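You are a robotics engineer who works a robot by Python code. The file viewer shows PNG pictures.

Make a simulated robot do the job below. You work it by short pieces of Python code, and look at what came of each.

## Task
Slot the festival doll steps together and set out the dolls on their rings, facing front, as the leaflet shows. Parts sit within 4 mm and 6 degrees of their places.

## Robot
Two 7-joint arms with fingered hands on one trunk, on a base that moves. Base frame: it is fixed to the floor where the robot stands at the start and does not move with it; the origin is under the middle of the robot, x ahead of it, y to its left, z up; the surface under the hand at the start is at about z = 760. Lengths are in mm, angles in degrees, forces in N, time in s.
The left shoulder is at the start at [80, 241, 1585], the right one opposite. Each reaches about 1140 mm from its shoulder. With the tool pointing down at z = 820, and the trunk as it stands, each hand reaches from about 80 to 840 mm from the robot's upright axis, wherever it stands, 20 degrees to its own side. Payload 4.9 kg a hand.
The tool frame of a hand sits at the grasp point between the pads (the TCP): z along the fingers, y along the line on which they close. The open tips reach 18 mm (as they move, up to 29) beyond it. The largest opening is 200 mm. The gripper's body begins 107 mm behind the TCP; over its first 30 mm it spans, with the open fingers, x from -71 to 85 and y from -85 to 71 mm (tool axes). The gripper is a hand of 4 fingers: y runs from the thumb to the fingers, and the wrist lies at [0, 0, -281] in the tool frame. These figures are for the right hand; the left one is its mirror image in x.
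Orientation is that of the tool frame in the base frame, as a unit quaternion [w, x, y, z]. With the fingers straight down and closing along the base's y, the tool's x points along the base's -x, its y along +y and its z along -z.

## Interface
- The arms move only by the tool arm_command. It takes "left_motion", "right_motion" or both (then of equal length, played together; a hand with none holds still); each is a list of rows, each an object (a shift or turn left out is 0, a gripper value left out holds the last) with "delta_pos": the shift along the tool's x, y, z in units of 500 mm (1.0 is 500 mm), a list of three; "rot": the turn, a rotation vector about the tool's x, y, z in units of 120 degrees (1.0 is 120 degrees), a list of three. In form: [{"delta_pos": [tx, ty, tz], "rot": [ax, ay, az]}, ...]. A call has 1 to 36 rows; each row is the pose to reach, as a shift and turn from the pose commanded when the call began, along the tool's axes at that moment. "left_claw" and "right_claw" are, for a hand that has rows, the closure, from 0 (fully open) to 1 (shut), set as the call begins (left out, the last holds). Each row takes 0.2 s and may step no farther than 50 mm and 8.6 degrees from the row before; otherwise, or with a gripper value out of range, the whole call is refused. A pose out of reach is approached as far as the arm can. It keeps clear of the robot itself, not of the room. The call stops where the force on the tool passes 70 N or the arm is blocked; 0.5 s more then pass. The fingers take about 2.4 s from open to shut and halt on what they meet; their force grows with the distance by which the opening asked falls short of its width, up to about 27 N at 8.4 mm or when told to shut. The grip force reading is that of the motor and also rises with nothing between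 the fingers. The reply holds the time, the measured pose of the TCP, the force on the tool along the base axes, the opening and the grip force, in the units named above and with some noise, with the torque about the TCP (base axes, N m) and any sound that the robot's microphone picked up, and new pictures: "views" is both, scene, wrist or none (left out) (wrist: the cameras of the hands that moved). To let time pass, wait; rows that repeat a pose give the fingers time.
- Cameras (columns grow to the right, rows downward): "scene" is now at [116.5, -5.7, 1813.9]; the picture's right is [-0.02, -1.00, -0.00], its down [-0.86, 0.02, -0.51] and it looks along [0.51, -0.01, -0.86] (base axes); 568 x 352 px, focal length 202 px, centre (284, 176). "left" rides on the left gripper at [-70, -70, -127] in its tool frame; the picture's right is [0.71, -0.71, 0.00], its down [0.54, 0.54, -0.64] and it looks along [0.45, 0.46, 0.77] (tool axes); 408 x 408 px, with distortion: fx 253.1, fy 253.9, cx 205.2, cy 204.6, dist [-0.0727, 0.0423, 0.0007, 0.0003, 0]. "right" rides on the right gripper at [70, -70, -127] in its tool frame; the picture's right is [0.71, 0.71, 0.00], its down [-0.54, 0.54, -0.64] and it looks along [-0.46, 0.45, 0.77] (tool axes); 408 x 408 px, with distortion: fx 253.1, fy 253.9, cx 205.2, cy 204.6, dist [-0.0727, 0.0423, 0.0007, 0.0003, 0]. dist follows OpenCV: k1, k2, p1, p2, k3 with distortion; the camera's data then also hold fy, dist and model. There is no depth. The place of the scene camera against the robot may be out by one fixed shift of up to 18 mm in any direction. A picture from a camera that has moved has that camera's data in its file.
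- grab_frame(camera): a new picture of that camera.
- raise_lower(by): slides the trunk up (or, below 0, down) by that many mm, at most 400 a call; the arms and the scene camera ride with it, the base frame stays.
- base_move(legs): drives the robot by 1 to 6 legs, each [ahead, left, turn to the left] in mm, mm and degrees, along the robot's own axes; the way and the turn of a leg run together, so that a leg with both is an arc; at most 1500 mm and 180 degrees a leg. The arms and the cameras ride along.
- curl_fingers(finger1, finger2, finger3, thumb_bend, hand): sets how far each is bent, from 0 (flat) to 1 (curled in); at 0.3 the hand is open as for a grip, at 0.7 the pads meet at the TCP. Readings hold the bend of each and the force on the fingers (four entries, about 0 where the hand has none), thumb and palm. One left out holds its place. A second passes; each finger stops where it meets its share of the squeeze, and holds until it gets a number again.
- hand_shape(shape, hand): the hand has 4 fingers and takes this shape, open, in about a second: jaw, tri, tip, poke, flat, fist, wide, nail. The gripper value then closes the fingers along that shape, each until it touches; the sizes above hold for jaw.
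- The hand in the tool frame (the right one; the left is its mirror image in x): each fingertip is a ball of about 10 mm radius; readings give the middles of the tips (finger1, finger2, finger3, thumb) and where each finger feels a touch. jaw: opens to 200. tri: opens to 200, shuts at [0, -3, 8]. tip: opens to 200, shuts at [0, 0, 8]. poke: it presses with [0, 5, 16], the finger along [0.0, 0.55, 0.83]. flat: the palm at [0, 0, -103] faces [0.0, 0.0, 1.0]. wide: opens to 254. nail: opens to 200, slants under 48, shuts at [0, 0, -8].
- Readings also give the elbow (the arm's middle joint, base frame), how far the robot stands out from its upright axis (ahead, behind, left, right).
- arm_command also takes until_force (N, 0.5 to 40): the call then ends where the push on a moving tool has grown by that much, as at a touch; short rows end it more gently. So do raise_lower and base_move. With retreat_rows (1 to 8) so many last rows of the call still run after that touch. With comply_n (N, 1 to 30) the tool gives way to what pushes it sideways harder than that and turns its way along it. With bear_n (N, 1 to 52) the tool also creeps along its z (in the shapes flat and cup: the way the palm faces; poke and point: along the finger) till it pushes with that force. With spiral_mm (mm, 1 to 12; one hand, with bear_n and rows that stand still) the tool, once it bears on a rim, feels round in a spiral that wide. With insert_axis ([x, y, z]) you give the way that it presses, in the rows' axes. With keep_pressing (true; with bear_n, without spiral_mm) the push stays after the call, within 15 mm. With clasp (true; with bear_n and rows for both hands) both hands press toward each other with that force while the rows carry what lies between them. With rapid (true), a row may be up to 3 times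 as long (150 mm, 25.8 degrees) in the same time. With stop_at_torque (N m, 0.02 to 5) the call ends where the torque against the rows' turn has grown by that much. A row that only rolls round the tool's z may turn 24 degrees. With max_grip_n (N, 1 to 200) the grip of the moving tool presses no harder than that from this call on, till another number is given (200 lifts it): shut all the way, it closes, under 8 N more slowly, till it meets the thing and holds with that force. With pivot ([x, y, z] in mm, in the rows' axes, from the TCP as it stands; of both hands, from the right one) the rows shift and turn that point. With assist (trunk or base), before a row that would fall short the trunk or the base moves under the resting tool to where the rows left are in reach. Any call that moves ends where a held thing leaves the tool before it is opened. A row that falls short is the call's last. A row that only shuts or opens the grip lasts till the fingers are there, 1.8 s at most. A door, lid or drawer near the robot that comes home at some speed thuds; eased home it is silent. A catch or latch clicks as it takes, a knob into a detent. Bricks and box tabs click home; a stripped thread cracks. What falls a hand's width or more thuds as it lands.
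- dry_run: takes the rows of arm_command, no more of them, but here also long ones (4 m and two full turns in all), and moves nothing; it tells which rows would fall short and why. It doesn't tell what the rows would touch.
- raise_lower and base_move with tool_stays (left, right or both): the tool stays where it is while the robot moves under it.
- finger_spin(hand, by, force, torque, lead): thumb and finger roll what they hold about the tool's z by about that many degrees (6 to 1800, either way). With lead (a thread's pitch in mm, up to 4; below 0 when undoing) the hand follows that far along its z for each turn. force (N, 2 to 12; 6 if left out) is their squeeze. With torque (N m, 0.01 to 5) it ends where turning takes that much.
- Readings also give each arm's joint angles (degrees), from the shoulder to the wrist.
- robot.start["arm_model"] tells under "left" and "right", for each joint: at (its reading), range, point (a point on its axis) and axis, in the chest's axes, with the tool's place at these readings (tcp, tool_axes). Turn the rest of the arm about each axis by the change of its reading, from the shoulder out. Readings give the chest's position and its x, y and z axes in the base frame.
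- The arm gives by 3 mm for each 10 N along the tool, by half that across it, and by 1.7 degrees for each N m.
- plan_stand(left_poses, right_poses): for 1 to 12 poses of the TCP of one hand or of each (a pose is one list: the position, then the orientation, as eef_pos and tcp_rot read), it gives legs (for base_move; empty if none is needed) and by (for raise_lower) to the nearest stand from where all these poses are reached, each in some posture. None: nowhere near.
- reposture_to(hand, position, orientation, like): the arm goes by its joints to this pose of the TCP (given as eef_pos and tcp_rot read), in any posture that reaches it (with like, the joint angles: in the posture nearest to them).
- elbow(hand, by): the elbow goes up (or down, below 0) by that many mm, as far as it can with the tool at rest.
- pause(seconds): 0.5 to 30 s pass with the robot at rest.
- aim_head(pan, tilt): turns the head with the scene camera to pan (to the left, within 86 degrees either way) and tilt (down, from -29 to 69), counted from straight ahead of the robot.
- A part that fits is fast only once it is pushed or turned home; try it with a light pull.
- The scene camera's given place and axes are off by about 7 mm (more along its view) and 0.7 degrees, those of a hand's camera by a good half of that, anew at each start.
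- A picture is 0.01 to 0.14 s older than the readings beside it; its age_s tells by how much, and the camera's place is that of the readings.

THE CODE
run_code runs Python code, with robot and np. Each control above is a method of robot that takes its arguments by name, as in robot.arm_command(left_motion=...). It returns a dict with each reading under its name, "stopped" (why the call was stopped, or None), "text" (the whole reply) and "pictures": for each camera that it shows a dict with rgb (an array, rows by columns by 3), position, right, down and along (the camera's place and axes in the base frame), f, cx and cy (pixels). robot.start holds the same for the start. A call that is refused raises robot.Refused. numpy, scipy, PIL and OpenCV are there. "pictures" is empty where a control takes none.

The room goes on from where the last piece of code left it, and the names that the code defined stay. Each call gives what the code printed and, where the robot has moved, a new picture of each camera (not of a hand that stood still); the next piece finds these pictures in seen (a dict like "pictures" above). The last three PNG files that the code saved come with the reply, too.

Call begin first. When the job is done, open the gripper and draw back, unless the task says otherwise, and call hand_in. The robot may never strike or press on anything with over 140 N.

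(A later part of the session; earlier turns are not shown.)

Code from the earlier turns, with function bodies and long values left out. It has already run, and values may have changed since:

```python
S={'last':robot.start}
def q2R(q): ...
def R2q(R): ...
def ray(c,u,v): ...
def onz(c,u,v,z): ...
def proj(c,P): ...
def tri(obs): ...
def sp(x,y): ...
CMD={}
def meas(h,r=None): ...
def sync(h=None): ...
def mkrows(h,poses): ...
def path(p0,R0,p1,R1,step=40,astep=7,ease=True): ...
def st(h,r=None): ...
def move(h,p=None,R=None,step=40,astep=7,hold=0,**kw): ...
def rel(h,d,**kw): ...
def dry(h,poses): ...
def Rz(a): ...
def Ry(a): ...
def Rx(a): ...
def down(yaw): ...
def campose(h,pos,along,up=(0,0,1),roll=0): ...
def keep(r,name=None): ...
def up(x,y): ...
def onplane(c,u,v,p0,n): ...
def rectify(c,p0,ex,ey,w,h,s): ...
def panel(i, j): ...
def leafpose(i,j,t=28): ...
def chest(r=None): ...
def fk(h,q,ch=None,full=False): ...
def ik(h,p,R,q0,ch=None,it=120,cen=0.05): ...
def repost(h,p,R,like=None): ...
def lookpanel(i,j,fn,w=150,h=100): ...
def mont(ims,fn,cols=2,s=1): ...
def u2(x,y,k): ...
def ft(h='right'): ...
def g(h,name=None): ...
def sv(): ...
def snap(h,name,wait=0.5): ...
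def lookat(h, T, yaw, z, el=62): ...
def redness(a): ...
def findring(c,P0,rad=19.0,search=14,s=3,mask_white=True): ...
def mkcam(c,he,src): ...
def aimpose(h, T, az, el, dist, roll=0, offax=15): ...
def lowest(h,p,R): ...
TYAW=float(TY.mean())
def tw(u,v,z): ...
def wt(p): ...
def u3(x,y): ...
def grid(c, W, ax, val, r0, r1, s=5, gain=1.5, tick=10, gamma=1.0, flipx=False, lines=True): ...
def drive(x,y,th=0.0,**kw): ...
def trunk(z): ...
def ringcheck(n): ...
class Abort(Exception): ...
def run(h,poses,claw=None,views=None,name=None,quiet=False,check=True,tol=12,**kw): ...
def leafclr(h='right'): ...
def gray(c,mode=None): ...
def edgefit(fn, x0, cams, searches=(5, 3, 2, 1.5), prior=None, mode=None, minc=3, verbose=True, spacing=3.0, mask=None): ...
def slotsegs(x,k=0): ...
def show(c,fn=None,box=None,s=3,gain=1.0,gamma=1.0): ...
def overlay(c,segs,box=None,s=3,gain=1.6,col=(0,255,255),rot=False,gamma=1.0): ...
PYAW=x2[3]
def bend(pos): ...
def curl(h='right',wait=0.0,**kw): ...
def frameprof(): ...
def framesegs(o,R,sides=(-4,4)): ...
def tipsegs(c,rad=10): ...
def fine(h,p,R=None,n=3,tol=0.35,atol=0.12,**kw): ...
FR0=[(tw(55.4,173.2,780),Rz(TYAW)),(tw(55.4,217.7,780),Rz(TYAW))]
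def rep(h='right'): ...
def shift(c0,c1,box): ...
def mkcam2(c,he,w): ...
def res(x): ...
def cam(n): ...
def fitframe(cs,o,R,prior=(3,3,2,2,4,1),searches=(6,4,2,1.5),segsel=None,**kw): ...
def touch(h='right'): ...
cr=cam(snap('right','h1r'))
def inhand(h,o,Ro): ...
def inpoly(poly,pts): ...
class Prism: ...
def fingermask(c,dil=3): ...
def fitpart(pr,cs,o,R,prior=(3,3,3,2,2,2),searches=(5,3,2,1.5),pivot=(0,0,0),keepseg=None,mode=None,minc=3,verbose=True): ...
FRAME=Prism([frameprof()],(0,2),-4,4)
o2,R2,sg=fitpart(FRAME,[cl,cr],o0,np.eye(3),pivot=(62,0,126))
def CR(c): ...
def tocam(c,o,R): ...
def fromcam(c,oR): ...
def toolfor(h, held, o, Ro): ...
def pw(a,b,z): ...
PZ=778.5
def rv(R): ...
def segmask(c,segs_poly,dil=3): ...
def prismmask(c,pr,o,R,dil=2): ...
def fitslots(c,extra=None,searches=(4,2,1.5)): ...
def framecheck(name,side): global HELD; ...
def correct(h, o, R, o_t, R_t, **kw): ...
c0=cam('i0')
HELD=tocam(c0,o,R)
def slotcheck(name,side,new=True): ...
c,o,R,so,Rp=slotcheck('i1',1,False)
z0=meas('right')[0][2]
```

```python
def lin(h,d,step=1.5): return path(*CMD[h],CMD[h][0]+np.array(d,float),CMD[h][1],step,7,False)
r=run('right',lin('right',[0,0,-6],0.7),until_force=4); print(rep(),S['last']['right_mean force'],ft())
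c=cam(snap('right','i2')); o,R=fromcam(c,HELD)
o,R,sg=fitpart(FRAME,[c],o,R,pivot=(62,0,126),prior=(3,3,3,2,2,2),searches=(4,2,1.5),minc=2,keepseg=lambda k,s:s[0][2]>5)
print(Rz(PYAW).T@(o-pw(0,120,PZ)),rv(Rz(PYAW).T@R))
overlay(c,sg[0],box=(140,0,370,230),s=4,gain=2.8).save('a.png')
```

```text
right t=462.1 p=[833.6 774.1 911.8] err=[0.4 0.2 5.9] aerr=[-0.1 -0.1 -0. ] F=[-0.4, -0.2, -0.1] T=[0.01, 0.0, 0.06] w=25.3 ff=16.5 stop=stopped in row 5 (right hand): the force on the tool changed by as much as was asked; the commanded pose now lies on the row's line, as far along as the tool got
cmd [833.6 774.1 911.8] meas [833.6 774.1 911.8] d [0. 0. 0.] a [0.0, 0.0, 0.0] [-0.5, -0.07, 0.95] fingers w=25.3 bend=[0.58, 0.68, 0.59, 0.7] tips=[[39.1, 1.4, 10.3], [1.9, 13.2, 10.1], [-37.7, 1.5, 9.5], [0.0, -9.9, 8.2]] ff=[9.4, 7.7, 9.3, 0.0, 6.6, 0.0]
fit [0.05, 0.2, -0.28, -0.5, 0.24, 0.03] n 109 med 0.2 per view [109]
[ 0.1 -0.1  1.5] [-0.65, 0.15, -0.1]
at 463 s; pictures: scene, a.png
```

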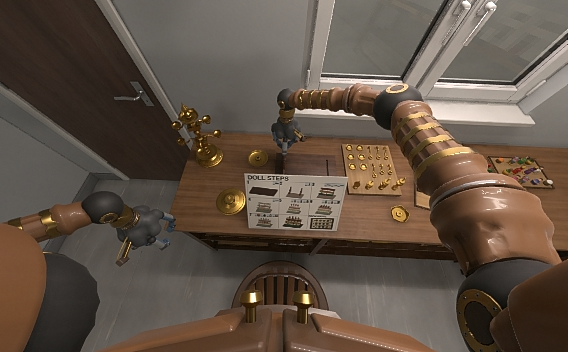

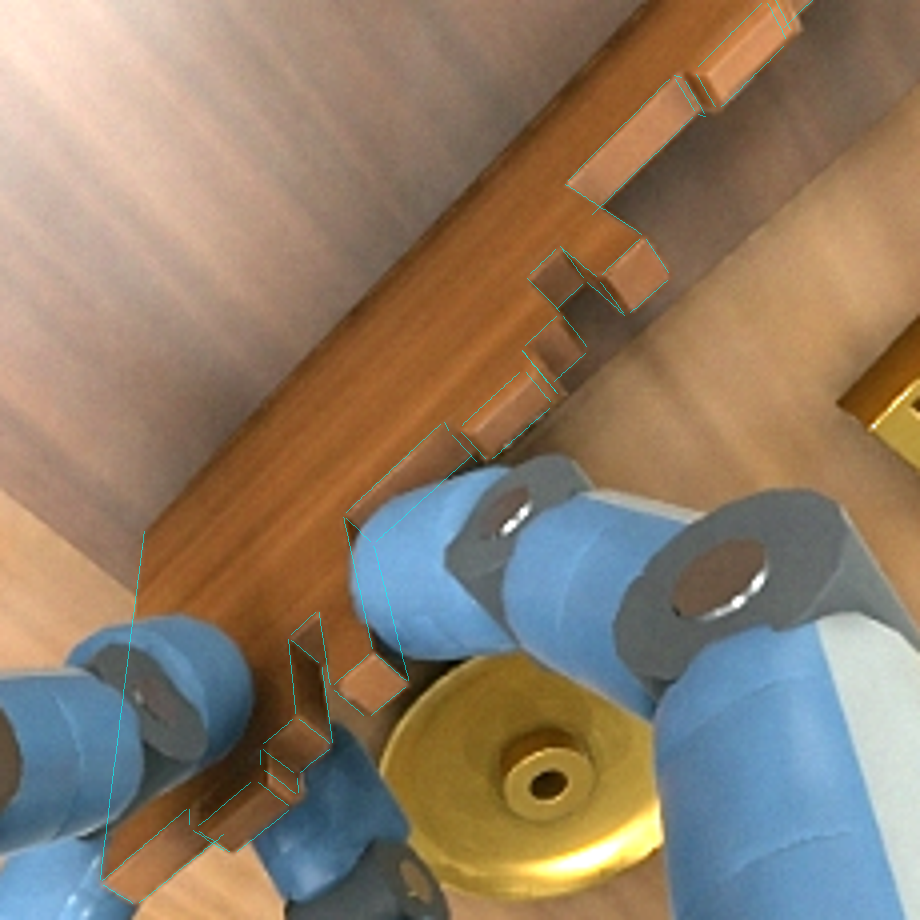

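```python
PZ=779.5
curl(finger1=bend(47),finger3=bend(47)); curl(finger2=bend(24),thumb_bend=bend(24),wait=0.5)
rel('right',[0,0,40],step=10,quiet=True)
c=cam(snap('right','j0'))
o,R,sg=fitpart(FRAME,[c],pw(0,120,PZ),Rz(PYAW),prior=(2,2,1,2,1,1),searches=(4,2,1.5),minc=2,keepseg=lambda k,s:s[0][2]>5)
print(Rz(PYAW).T@(o-pw(0,120,PZ)),rv(Rz(PYAW).T@R))
overlay(c,sg[0],box=(140,0,370,230),s=3,gain=2.8).save('a.png')
rel('right',[0,0,60],quiet=True)
drive(60,180)
pg=tw(117.4,173.2,906+8)
move('right',pg+[0,0,40],down(TYAW))
curl(finger1=bend(47),finger3=bend(47),finger2=bend(21),thumb_bend=bend(21),wait=0.5)
c=cam(snap('right','g4'))
o,R,sg=fitpart(FRAME,[c],*FR0[0],prior=(2,2,1,3,1,1),searches=(5,3,2,1.5),minc=2,keepseg=lambda k,s:s[0][2]>5)
print('grip point',wt(o+R@[62,0,126]),rv(Rz(TYAW).T@R))
overlay(c,sg[0],box=(100,0,330,230),s=3,gain=2.5).save('b.png')
```

```text
fingers w=32.9 bend=[0.55, 0.69, 0.55, 0.69] tips=[[46.4, 1.3, 9.7], [0.5, 12.1, 8.8], [-45.5, 0.2, 10.0], [-0.1, -11.9, 7.6]] ff=[0.0, 2.7, 0.0, 0.0, 2.6, 0.0]
fingers w=38.4 bend=[0.55, 0.64, 0.55, 0.64] tips=[[47.6, -0.4, 8.5], [-0.6, 24.6, 7.6], [-47.2, 0.0, 7.8], [-0.3, -25.6, 8.1]] ff=[0.0, 0.0, 0.0, 0.1, 0.1, 0.1]
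fit [-0.93, -1.15, -0.94, 0.21, 0.25, -0.21] n 135 med 0.14 per view [135]
[-0.9 -1.2 -0.9] [0.21, 0.25, -0.21]
base [57.0, 181.1, 0.2] None L [349.  629.7 967. ] R [ 821.8  175.2 1013. ]
right t=475.3 p=[803.1 -35.2 954.9] err=[0.4 0.8 0.9] aerr=[ 0.1  0.2 -0. ] F=[-0.3, 0.9, -0.1] T=[-0.01, -0.01, 0.01] w=38.4 ff=0.0 stop=None
fingers w=37.2 bend=[0.55, 0.65, 0.55, 0.65] tips=[[47.6, -0.4, 8.5], [0.1, 20.7, 7.9], [-47.2, 0.0, 7.8], [0.5, -21.6, 8.3]] ff=[0.0, 0.1, 0.0, 0.0, 0.0, 0.0]
fit [-0.8, -0.89, 0.27, -0.19, 0.59, -0.04] n 127 med 0.26 per view [127]
grip point [117.9 172.7 905.6] [-0.19, 0.59, -0.04]
at 477 s; pictures: scene, right, left, a.png, b.png
```

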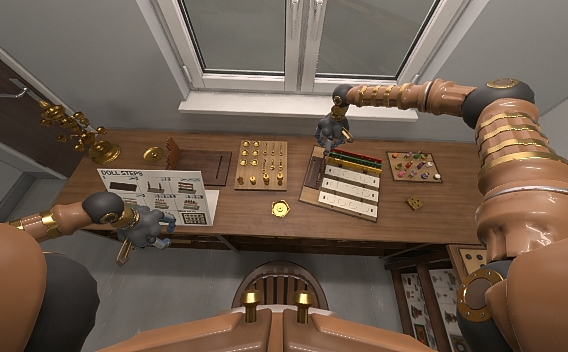

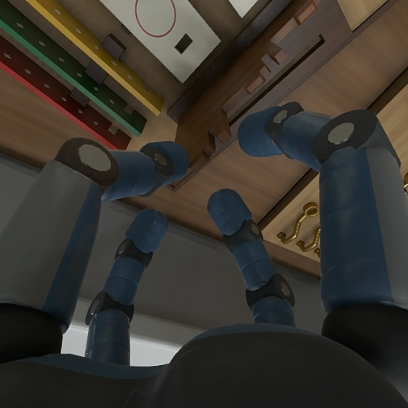

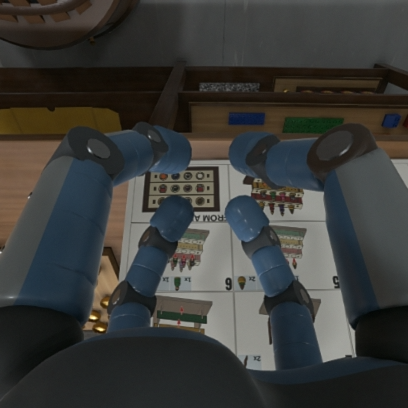

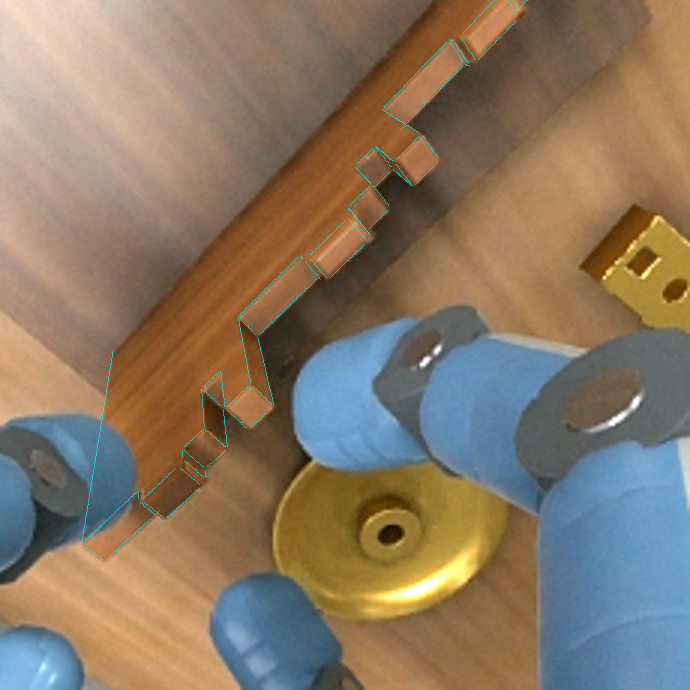

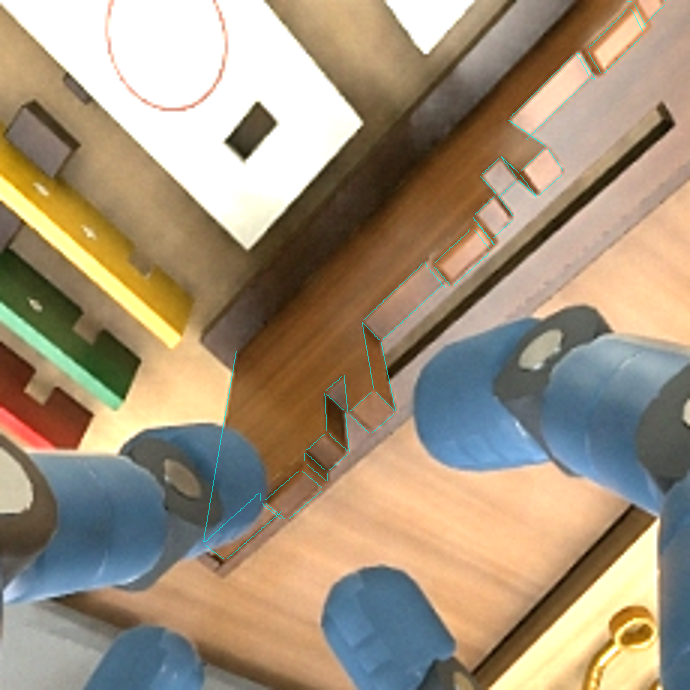

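```python
r=move('right',pg+[0,-0.5,-1.5],step=4,until_force=3)
curl(finger2=0.70,thumb_bend=0.70,wait=0.5); print(touch())
curl(finger1=bend(38),finger3=bend(38),wait=0.5)
curl(finger1=bend(32),finger3=bend(32),wait=1.0); print(touch(),S['last']['right_mean force'])
ff=S['last']['right_finger forces']
if min(ff[0],ff[1],ff[2],ff[4])>4:
    r=rel('right',[0,0,30],step=4,until_force=6)
    if not r['stopped']:
        rel('right',[0,0,170],step=20); c=cam(snap('right','h2')); print(ft(),S['last']['right_mean force'])
        o,R=fromcam(c,HELD); o,R,sg=fitpart(FRAME,[c],o,R,pivot=(62,0,126),prior=(2,2,2,2,2,2),searches=(6,4,2,1.5),minc=2)
        overlay(c,sg[0],box=(140,0,370,230),s=4,gain=2.5).save('a.png')
```

```text
right t=480.1 p=[803.7 -35.3 912.5] err=[1.  1.2 0. ] aerr=[ 0.1  0.2 -0. ] F=[0.2, 0.2, -0.1] T=[0.01, -0.02, 0.0] w=37.2 ff=0.1 stop=None
fingers w=32.9 bend=[0.55, 0.68, 0.55, 0.7] tips=[[47.6, -0.4, 8.5], [0.0, 11.5, 9.5], [-47.2, 0.0, 7.8], [0.6, -10.1, 8.5]] ff=[0.0, 8.4, 0.1, 0.0, 8.5, 0.0]
[None, [-0.3, 4.8, 9.9], None, [-0.9, -3.5, 9.1]]
fingers w=26.6 bend=[0.58, 0.69, 0.58, 0.7] tips=[[40.2, -0.1, 8.4], [-0.7, 11.8, 8.8], [-40.5, -0.2, 7.9], [-0.6, -10.8, 9.0]] ff=[0.8, 6.1, 0.0, 0.0, 5.7, 0.1]
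fingers w=25.1 bend=[0.58, 0.69, 0.58, 0.7] tips=[[39.2, 0.0, 10.0], [-0.7, 11.8, 8.8], [-37.3, -0.2, 10.0], [-0.6, -10.8, 9.0]] ff=[8.8, 6.5, 9.5, 0.0, 7.0, 0.0]
[[31.6, 0.1, 10.4], [-0.4, 5.0, 8.2], [-31.1, 0.3, 9.3], [-0.7, -3.3, 8.8]] [0.39, -0.47, -0.04]
right t=487.9 p=[803.  -35.7 943.8] err=[0.3 0.8 1.3] aerr=[ 0.   0.1 -0. ] F=[-1.0, 1.0, -0.6] T=[0.01, -0.03, -0.02] w=25.1 ff=16.0 stop=None
right t=490.3 p=[ 804.9  -35.  1111.1] err=[ 2.2  1.5 -1.4] aerr=[ 0.   0.1 -0. ] F=[-0.6, 0.1, -1.2] T=[0.0, -0.04, 0.04] w=25.1 ff=16.1 stop=None
fingers w=25.1 bend=[0.58, 0.69, 0.59, 0.7] tips=[[39.2, 0.0, 10.0], [-0.5, 11.7, 8.3], [-37.3, -0.2, 10.0], [-0.6, -10.8, 9.0]] ff=[8.9, 6.5, 9.5, 0.0, 6.9, 0.0] [-0.1, -0.03, -1.03]
fit [0.8, 0.02, -2.32, -0.39, 0.88, -0.95] n 147 med 0.31 per view [147]
at 491 s; pictures: scene, right, a.png
```

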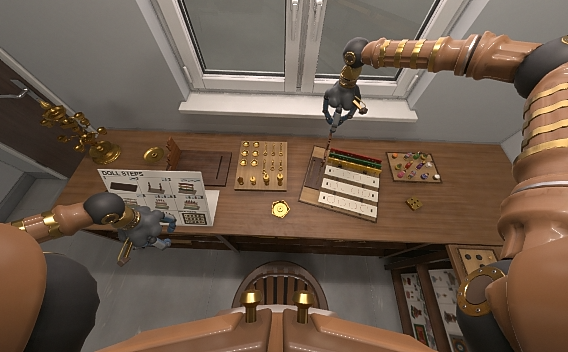

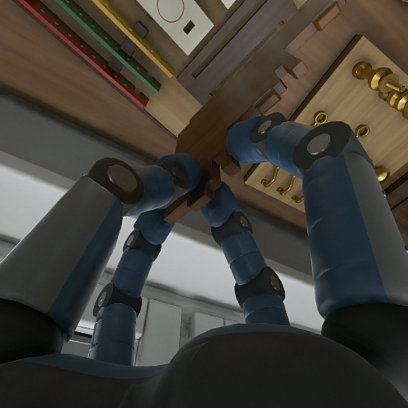

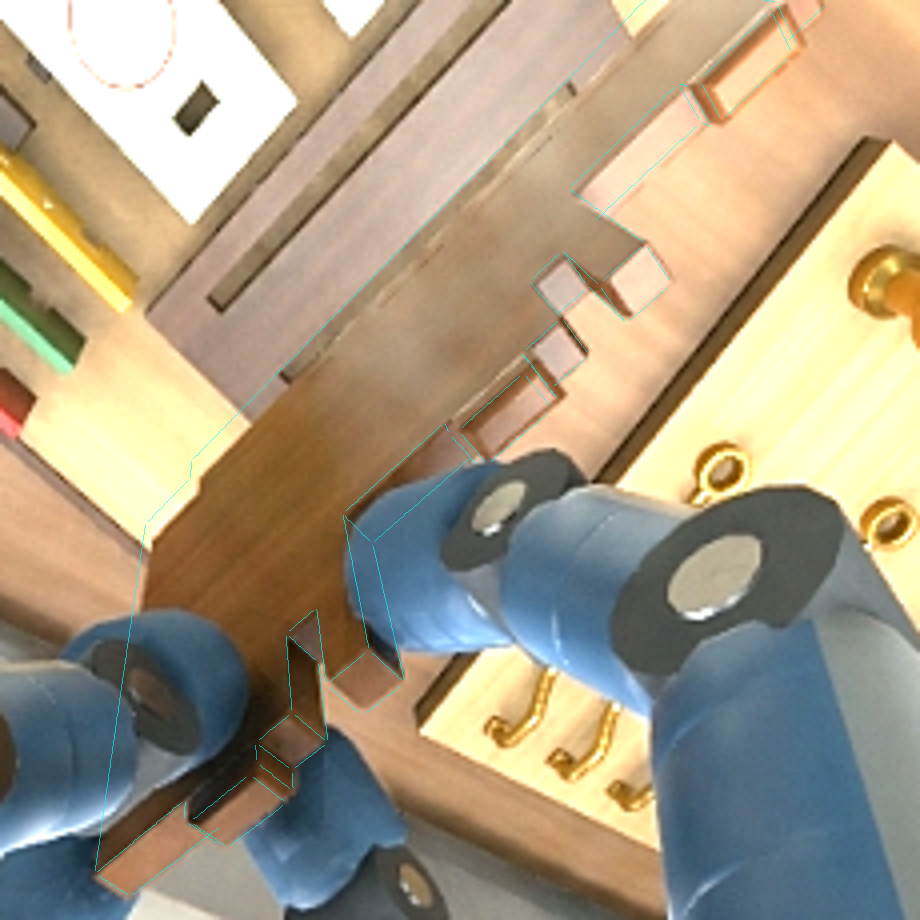

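```python
move('right',[820,-20,1110],down(PYAW),step=25,quiet=True)
drive(60,620)
pt,Rt=toolfor('right',HELD,pw(0,-60,PZ+12+45),Rz(PYAW)); print(pt)
move('right',[pt[0],pt[1],1110],Rt,step=25,quiet=True); move('right',pt,Rt,step=20); print(leafclr())
c=cam(snap('right','h3')); o,R=fromcam(c,HELD)
o,R,sg=fitpart(FRAME,[c],o,R,pivot=(62,0,126),prior=(1.5,1.5,1.5,3,2,2),searches=(7,5,3,2,1.5),minc=2,mode=lambda a:a[...,0]*1.0-a[...,2]*0.8)
o,R,sg=fitpart(FRAME,[c],o,R,pivot=(62,0,126),prior=(1,1,1,1,1,1),searches=(1.5,1.5),minc=2)
overlay(c,sg[0],box=(140,0,370,230),s=4,gain=2.8).save('a.png')
```

```text
base [60.9, 623.1, -0.3] None L [ 356.  1067.9  966.3] R [ 823.4  415.2 1109.9]
[829.6 593.1 968. ]
right t=499.9 p=[831.9 594.3 967.5] err=[ 2.3  1.2 -0.5] aerr=[-0.  -0.5  0. ] F=[-0.4, -0.5, -1.2] T=[-0.04, -0.04, -0.02] w=25.1 ff=15.9 stop=None
[321, 241]
fit [-0.52, -1.22, -0.3, 1.98, -0.62, -0.51] n 143 med 0.24 per view [143]
fit [0.49, 0.14, -0.17, -0.23, 0.65, 0.07] n 122 med 0.24 per view [122]
at 500 s; pictures: scene, right, left, a.png
```

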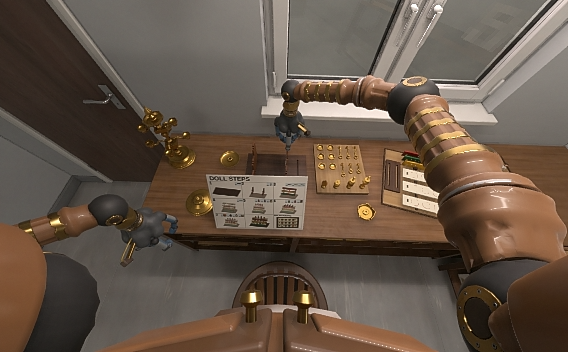

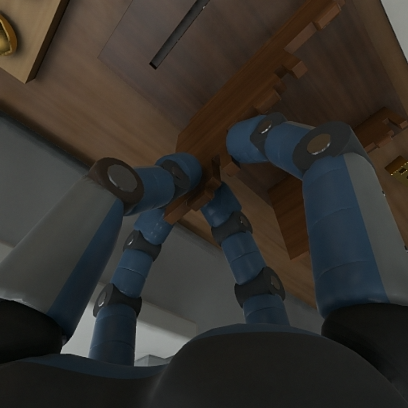

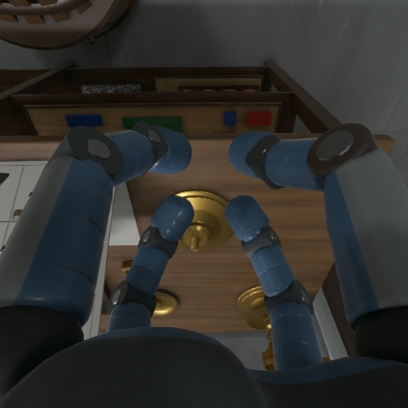

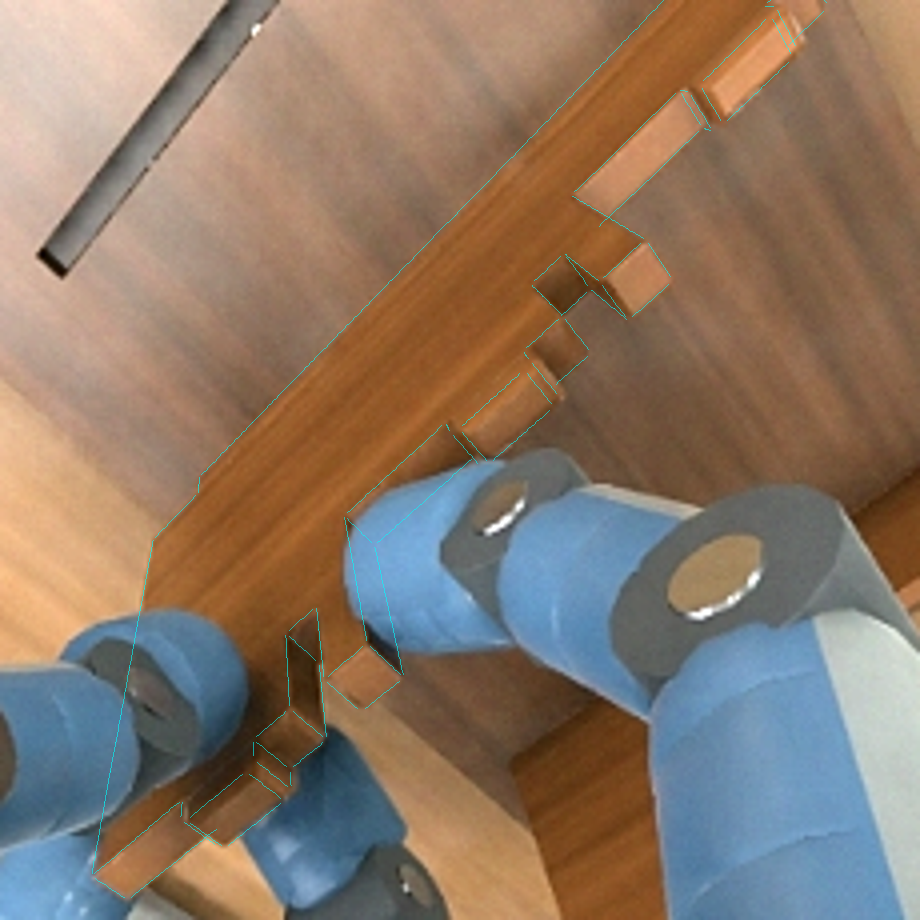

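```python
def frameprof():
    pts=[(-93,0)]
    for i in range(3):
        f=-93+62*i; z=45*(i+1)
        pts+=[(f,z),(f+8.4,z),(f+8.4,z-22.5),(f+15.6,z-22.5),(f+15.6,z),(f+23,z),(f+23,z+5.8),(f+24.2,z+7),(f+37.8,z+7),(f+39,z+5.8),(f+39,z),(f+62,z)]
    pts+=[(93,0),(75,0),(75,-12),(-75,-12),(-75,0)]
    return pts
FRAME=Prism([frameprof()],(0,2),-4,4)
nopeg=lambda k,s:not any(45*(i+1)+1<max(s[0][2],s[1][2])<45*(i+1)+8 and -71+62*i<s[0][0]<-53+62*i for i in range(3))
o,R,sg=fitpart(FRAME,[c],o,R,pivot=(62,0,126),prior=(1,1,1,1,1,1),searches=(1.5,1.5),minc=2,keepseg=nopeg)
HELD=tocam(c,o,R)
correct('right',o,R,pw(0,-120,PZ+12+45),Rz(PYAW),step=15)
c,o,R,so,Rp=slotcheck('i3',-1)
```

```text
fit [-0.09, -0.02, -0.09, 0.02, -0.06, -0.04] n 97 med 0.19 per view [97]
right t=502.1 p=[827.3 532.6 967.5] err=[ 1.1 -0.8 -1.9] aerr=[ 0.1  0.1 -0.2] F=[0.0, 0.5, -1.1] T=[0.01, -0.04, 0.01] w=25.1 ff=16.4 stop=None
fit [767.68, 653.76, -1.19] n 96 med 0.07 per view [96]
tenon middle vs slot [-1.81, -1.05, 44.63] turn [0.03, 0.48, -0.11]
at 503 s; pictures: scene, right, a.png
```

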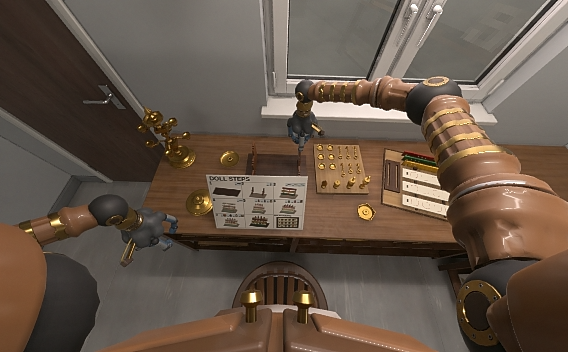

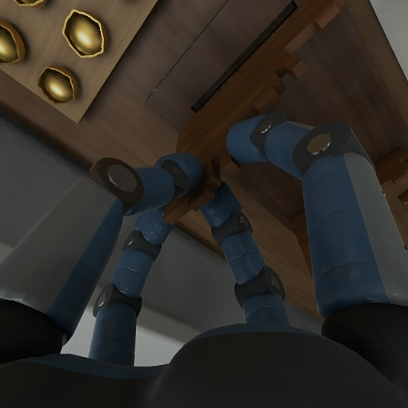

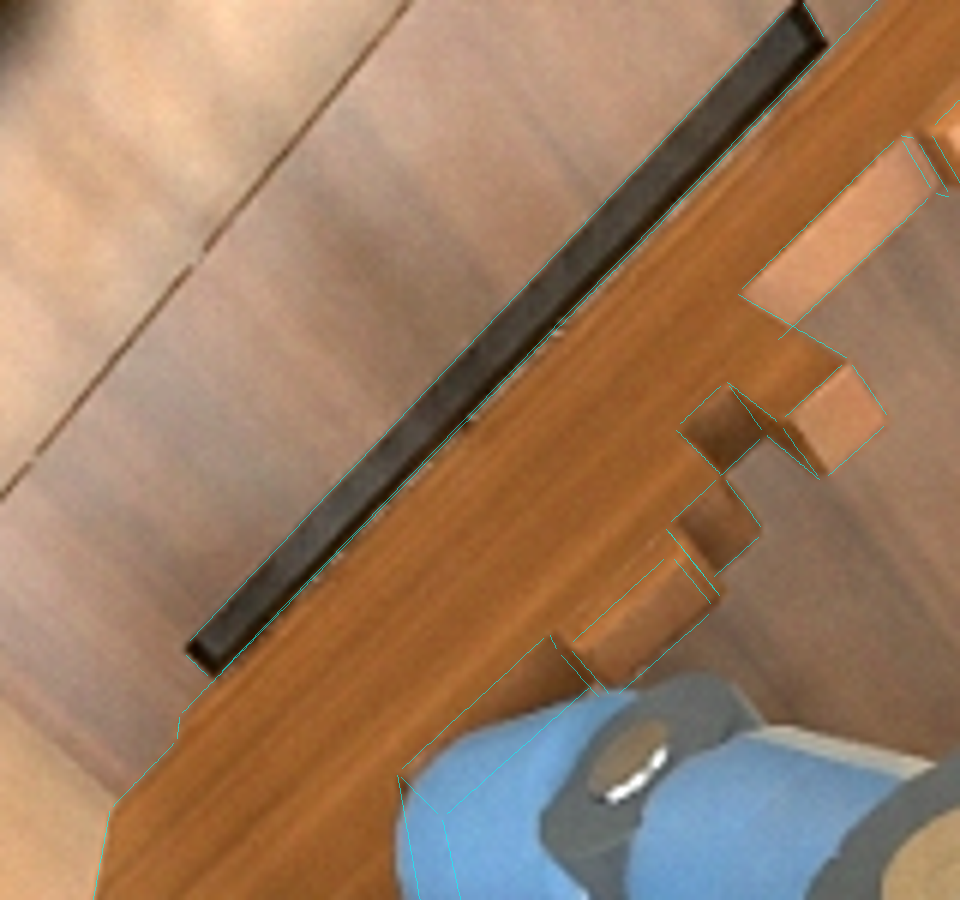

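```python
correct('right',o,R,so+[0,0,12+14],Rp,step=8)
c,o,R,so,Rp=slotcheck('i4',-1)
```

```text
right t=503.9 p=[826.4 534.8 938.9] err=[-0.4  0.2 -0.4] aerr=[ 0.1  0.1 -0.2] F=[0.2, -0.7, -0.9] T=[-0.02, -0.05, -0.04] w=25.1 ff=15.8 stop=None
fit [768.02, 654.2, -1.26] n 50 med 0.06 per view [50]
tenon middle vs slot [-1.47, 0.6, 15.37] turn [-0.01, -0.09, -0.02]
at 504 s; pictures: scene, right, a.png
```

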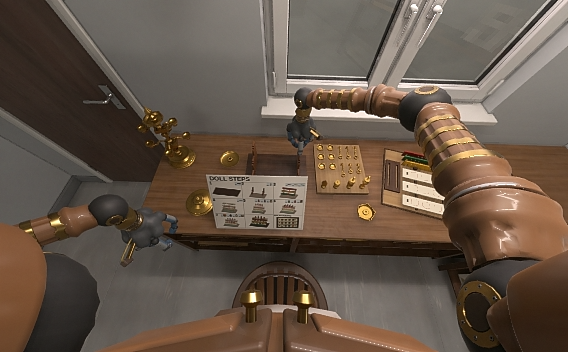

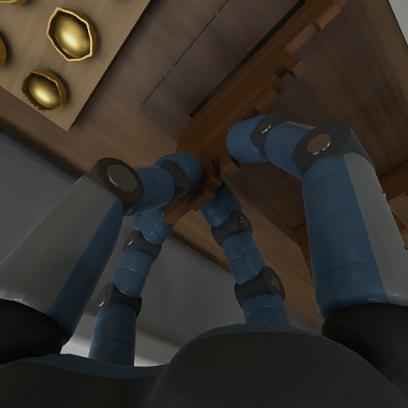

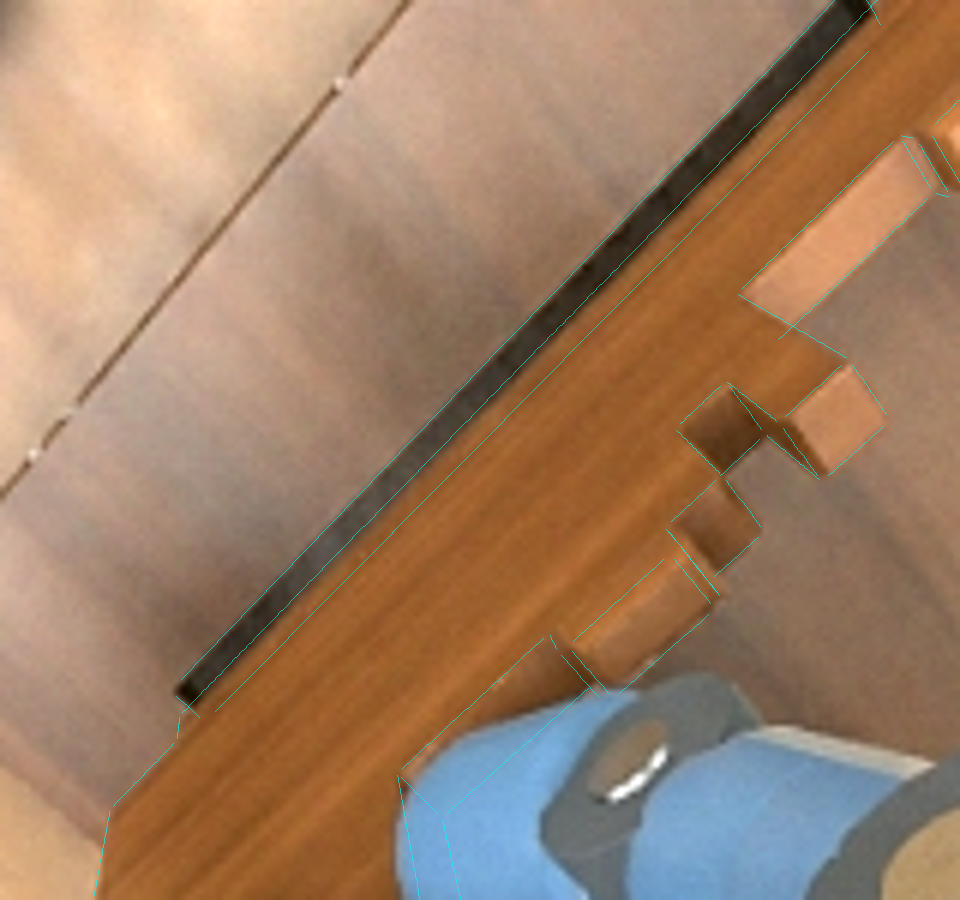

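```python
rel('right',[1.1,-0.4,-7],step=4,quiet=True); print(rep())
z0=meas('right')[0][2]; print('expected touch of plate top at z',z0-8.4,'seated',z0-20.4)
r=run('right',lin('right',[0,0,-24],1.5),until_force=3)
print(rep(),S['last']['right_mean force'],ft())
```

```text
cmd [827.9 534.2 932.3] meas [827.7 533.7 929.9] d [-0.2 -0.5 -2.4] a [0.02, 0.01, -0.24]
expected touch of plate top at z 921.5 seated 909.5
right t=509.4 p=[828.5 535.  911.4] err=[0.6 0.8 3.1] aerr=[-0.1  0.1 -0.2] F=[0.1, 0.1, -0.5] T=[0.0, -0.01, -0.05] w=25.2 ff=16.9 stop=stopped in row 16 (right hand): the force on the tool changed by as much as was asked; the commanded pose now lies on the row's line, as far along as the tool got
cmd [828.5 535.  911.4] meas [828.5 534.9 911.4] d [ 0.  -0.1  0. ] a [0.0, 0.0, 0.0] [-0.07, -0.39, -0.02] fingers w=25.2 bend=[0.58, 0.69, 0.59, 0.7] tips=[[39.0, -1.3, 10.5], [-0.5, 11.7, 8.3], [-37.5, -0.8, 9.8], [-0.6, -10.8, 9.0]] ff=[9.3, 7.1, 9.6, 0.1, 7.3, 0.1]
at 510 s; pictures: scene, right
```

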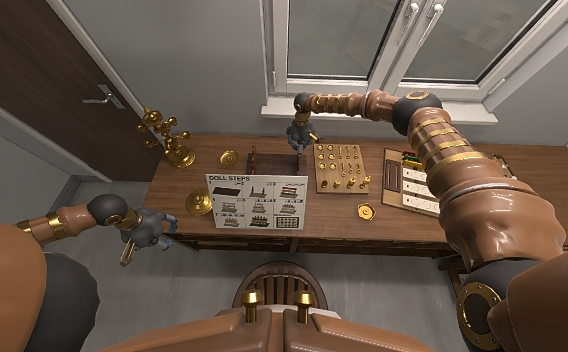

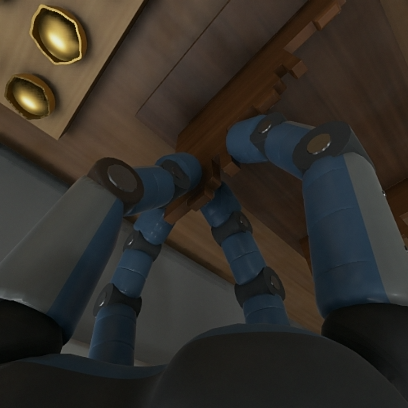

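```python
curl(finger1=bend(47),finger3=bend(47)); curl(finger2=bend(24),thumb_bend=bend(24),wait=0.5)
rel('right',[0,0,45],step=10,quiet=True)
move('right',[800,650,1000],down(45),quiet=True)
curl(finger1=0,finger3=0,finger2=0.45,thumb_bend=0.45,wait=2)
move('right',[790,690,985],down(45),quiet=True); ca=cam(snap('right','k0'))
move('right',[790,654,1000],down(-45),quiet=True); cb=cam(snap('right','k1'))
move('right',[790,620,985],down(-135),quiet=True); cc=cam(snap('right','k2'))
FP={}
ims=[]
for side,cs in ((1,[ca,cb]),(-1,[cc,cb])):
    o,R,sg=fitpart(FRAME,cs,pw(0,120*side,PZ),Rz(PYAW),prior=(2,2,1,2,1,1),searches=(4,2,1.5),minc=2,keepseg=lambda k,s:s[0][2]>5 and nopeg(k,s))
    FP[side]=(o,R); print(side,Rz(PYAW).T@(o-pw(0,120*side,PZ)),rv(Rz(PYAW).T@R))
    ims.append(overlay(cs[0],sg[0],box=(90,40,330,260),s=3,gain=2.2))
mont(ims,'a.png')
grid(cam('tr18'),tw,'u',147.7,(-155,155),(755,825),s=5,gain=1.8).save('b.png')
move('right',[790,640,1010],down(-45),quiet=True)
```

```text
fingers w=30.8 bend=[0.56, 0.68, 0.55, 0.7] tips=[[45.3, -1.7, 9.4], [0.3, 12.3, 10.1], [-45.8, 0.3, 10.3], [-0.6, -10.8, 9.0]] ff=[0.0, 6.8, 0.0, 0.0, 6.8, 0.0]
fingers w=37.9 bend=[0.55, 0.64, 0.55, 0.64] tips=[[46.9, 0.6, 7.8], [-0.2, 25.0, 7.4], [-46.9, -0.2, 8.4], [0.4, -24.5, 7.6]] ff=[0.0, 0.1, 0.0, 0.0, 0.1, 0.0]
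fingers w=143.7 bend=[0.02, 0.45, 0.09, 0.45] tips=[[140.1, -1.3, -10.2], [-0.1, 72.1, 7.9], [-139.3, -0.6, -9.9], [0.3, -72.3, 8.9]] ff=[0.0, 0.0, 0.0, 0.0, 0.1, 0.0]
fit [0.24, -0.19, 0.27, -0.01, 0.24, -0.11] n 184 med 0.17 per view [81, 103]
1 [ 0.2 -0.2  0.3] [-0.01, 0.24, -0.11]
fit [0.37, 0.45, -0.63, -0.18, -0.14, -0.56] n 170 med 0.31 per view [111, 59]
-1 [ 0.4  0.5 -0.6] [-0.18, -0.14, -0.56]
at 532 s; pictures: scene, right, a.png, b.png
```

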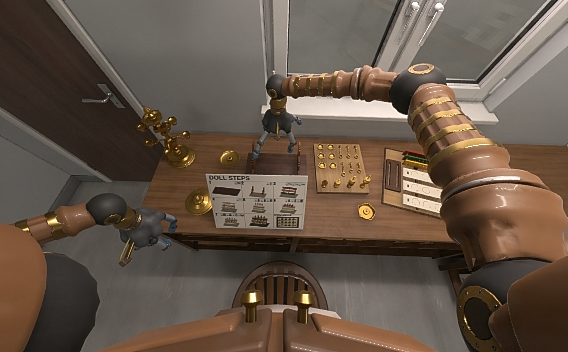

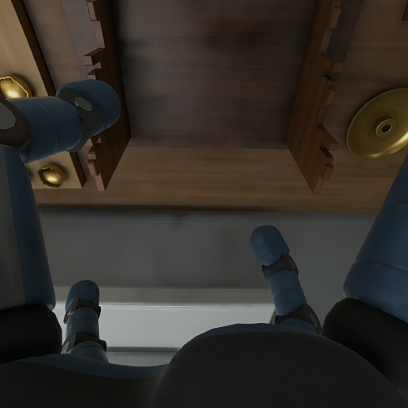

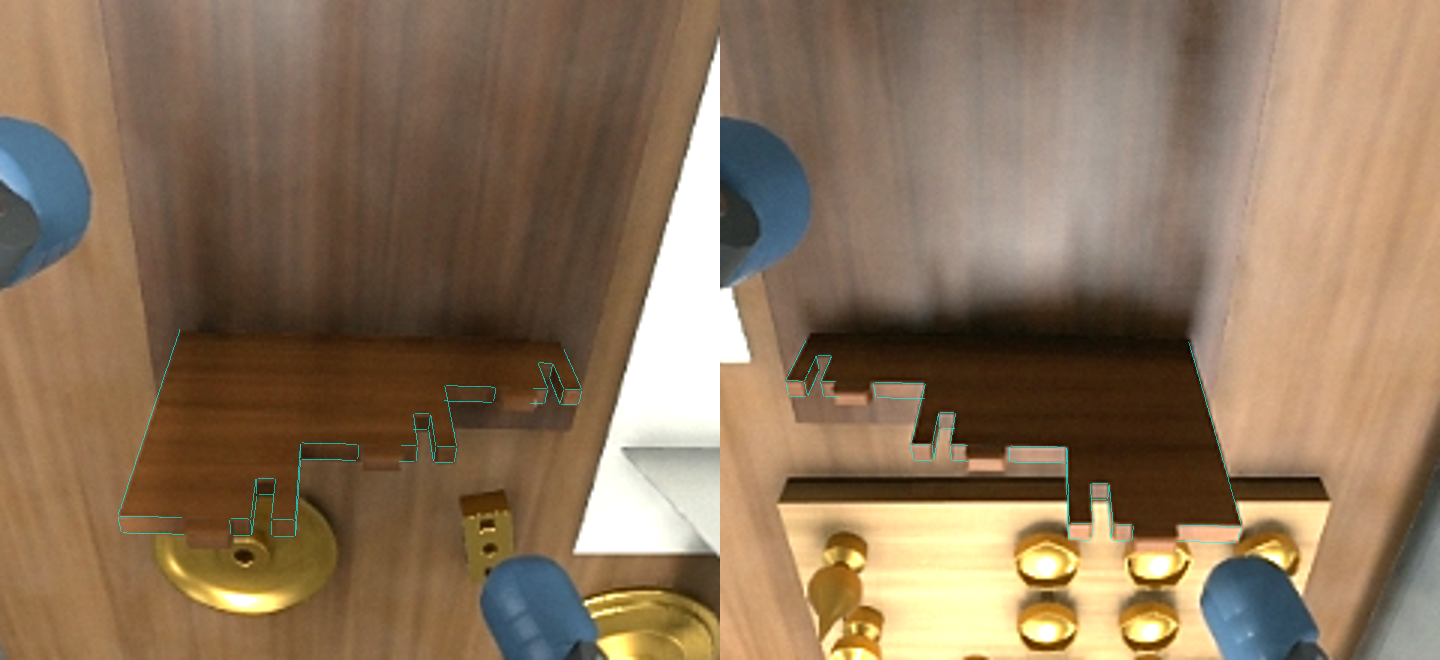

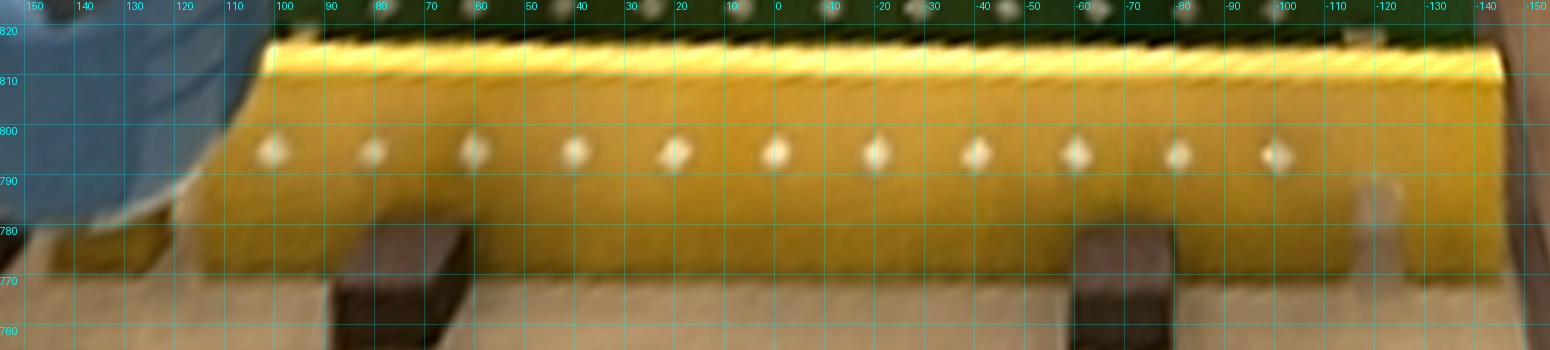

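```python
rel('right',[0,0,20],quiet=True)
drive(60,60)
move('right',tw(60,0,930),down(TYAW-45),quiet=True); c1=cam(snap('right','r0'))
move('right',tw(150,0,920),down(TYAW+20),quiet=True); 
move('right',tw(150.7,0,900),down(TYAW+90),quiet=True); c2=cam(snap('right','r1')); print(S['last']['right_joint angles'])
def riserprof(H=42,D=21,W=9.3):
    return [(-145,0),(-120-W/2,0),(-120-W/2,D),(-120+W/2,D),(-120+W/2,0),(120-W/2,0),(120-W/2,D),(120+W/2,D),(120+W/2,0),(145,0),(145,H),(-145,H)]
RISER=Prism([riserprof()],(1,2),-3,3)
grid(c1,tw,'u',147.7,(-155,155),(755,825),s=5,gain=1.8).save('b.png')
show(c2,'a.png',s=2,gain=1.8)
```

```text
base [57.3, 55.5, -0.2] None L [355.7 504.3 966.7] R [ 788.1   78.3 1029.7]
[36.6, 79.3, -123.2, 75.9, 86.6, -55.2, -120.8]
at 546 s; pictures: scene, right, left, b.png, a.png
```

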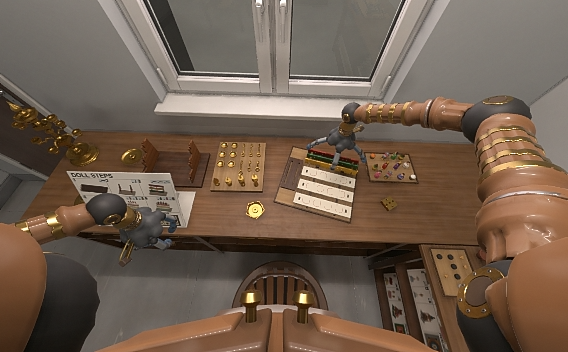

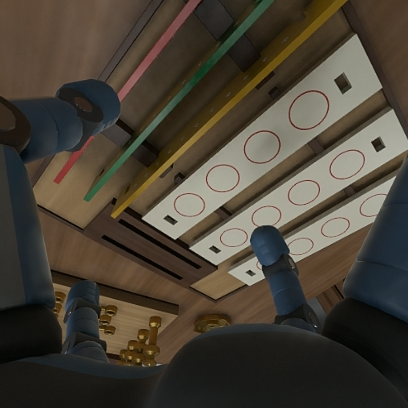

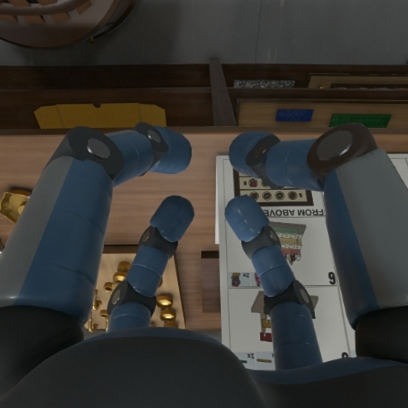

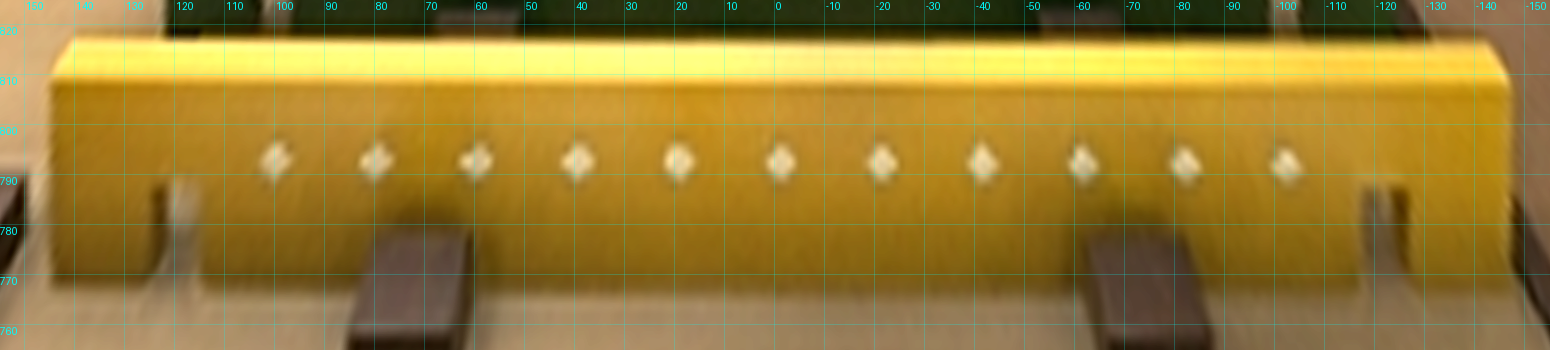

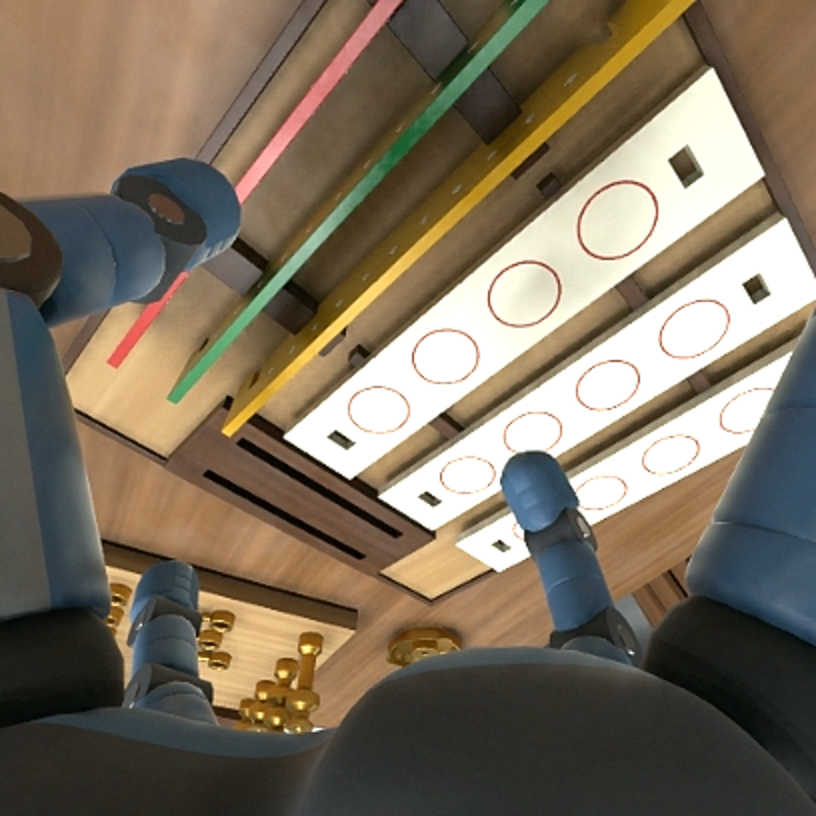

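```python
RP={}
cs=[cam('r0'),cam('r1'),cam('tr6'),cam('tr2')]
def topsegs(x,k):
    out=[]
    for i in range(3):
        u=x[i]
        for e in (-3,3): out.append((tw(u+e,x[4]-140,x[3]),tw(u+e,x[4]+140,x[3]),None))
        for e in (-145,145): out.append((tw(u-2,x[4]+e,x[3]),tw(u+2,x[4]+e,x[3]),None))
    return out
ms=[fingermask(c) for c in cs]
xr=edgefit(topsegs,[150.7,185.5,220.5,810,0],cs,searches=(2.5,2,1.5),mask=lambda k,p:not ms[k][int(p[1]),int(p[0])])
for k in range(4): edgefit(lambda y,kk:topsegs([xr[0]+y[0],xr[1]+y[0],xr[2]+y[0],xr[3],xr[4]+y[1]],0),[0,0],[cs[k]],searches=(2,1.5),prior=[3,3],mask=lambda kk,p:not ms[k][int(p[1]),int(p[0])])
curl(finger1=0,finger3=0,finger2=bend(19),thumb_bend=bend(14),wait=1.5)
move('right',tw(xr[0],xr[4],850),down(TYAW+90),step=15)
c=cam(snap('right','r2'))
overlay(c,topsegs(xr,0)+tipsegs(c),box=(60,0,380,280),s=3,gain=1.8).save('a.png')
```

```text
fit [149.9, 184.94, 220.03, 810.05, -0.84] n 939 med 0.17 per view [297, 17, 312, 313]
fit [-0.09, 0.08] n 297 med 0.12 per view [297]
fit [1.83, 0.41] n 250 med 0.19 per view [250]
fit [-0.07, -0.13] n 313 med 0.17 per view [313]
fit [0.15, -0.61] n 313 med 0.16 per view [313]
fingers w=127.0 bend=[0.01, 0.66, 0.09, 0.68] tips=[[140.1, -1.3, -10.2], [-0.5, 19.4, 7.7], [-139.3, -0.6, -9.9], [0.6, -14.9, 8.1]] ff=[0.1, 0.1, 0.0, 0.1, 0.0, 0.0]
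right t=549.8 p=[ 785.7 -212.9  850.1] err=[-1.5 -0.5  0.1] aerr=[ 0.1  0.1 -0.1] F=[0.0, 0.7, 0.3] T=[0.01, 0.0, -0.01] w=127.0 ff=0.1 stop=None
at 550 s; pictures: scene, right, a.png
```

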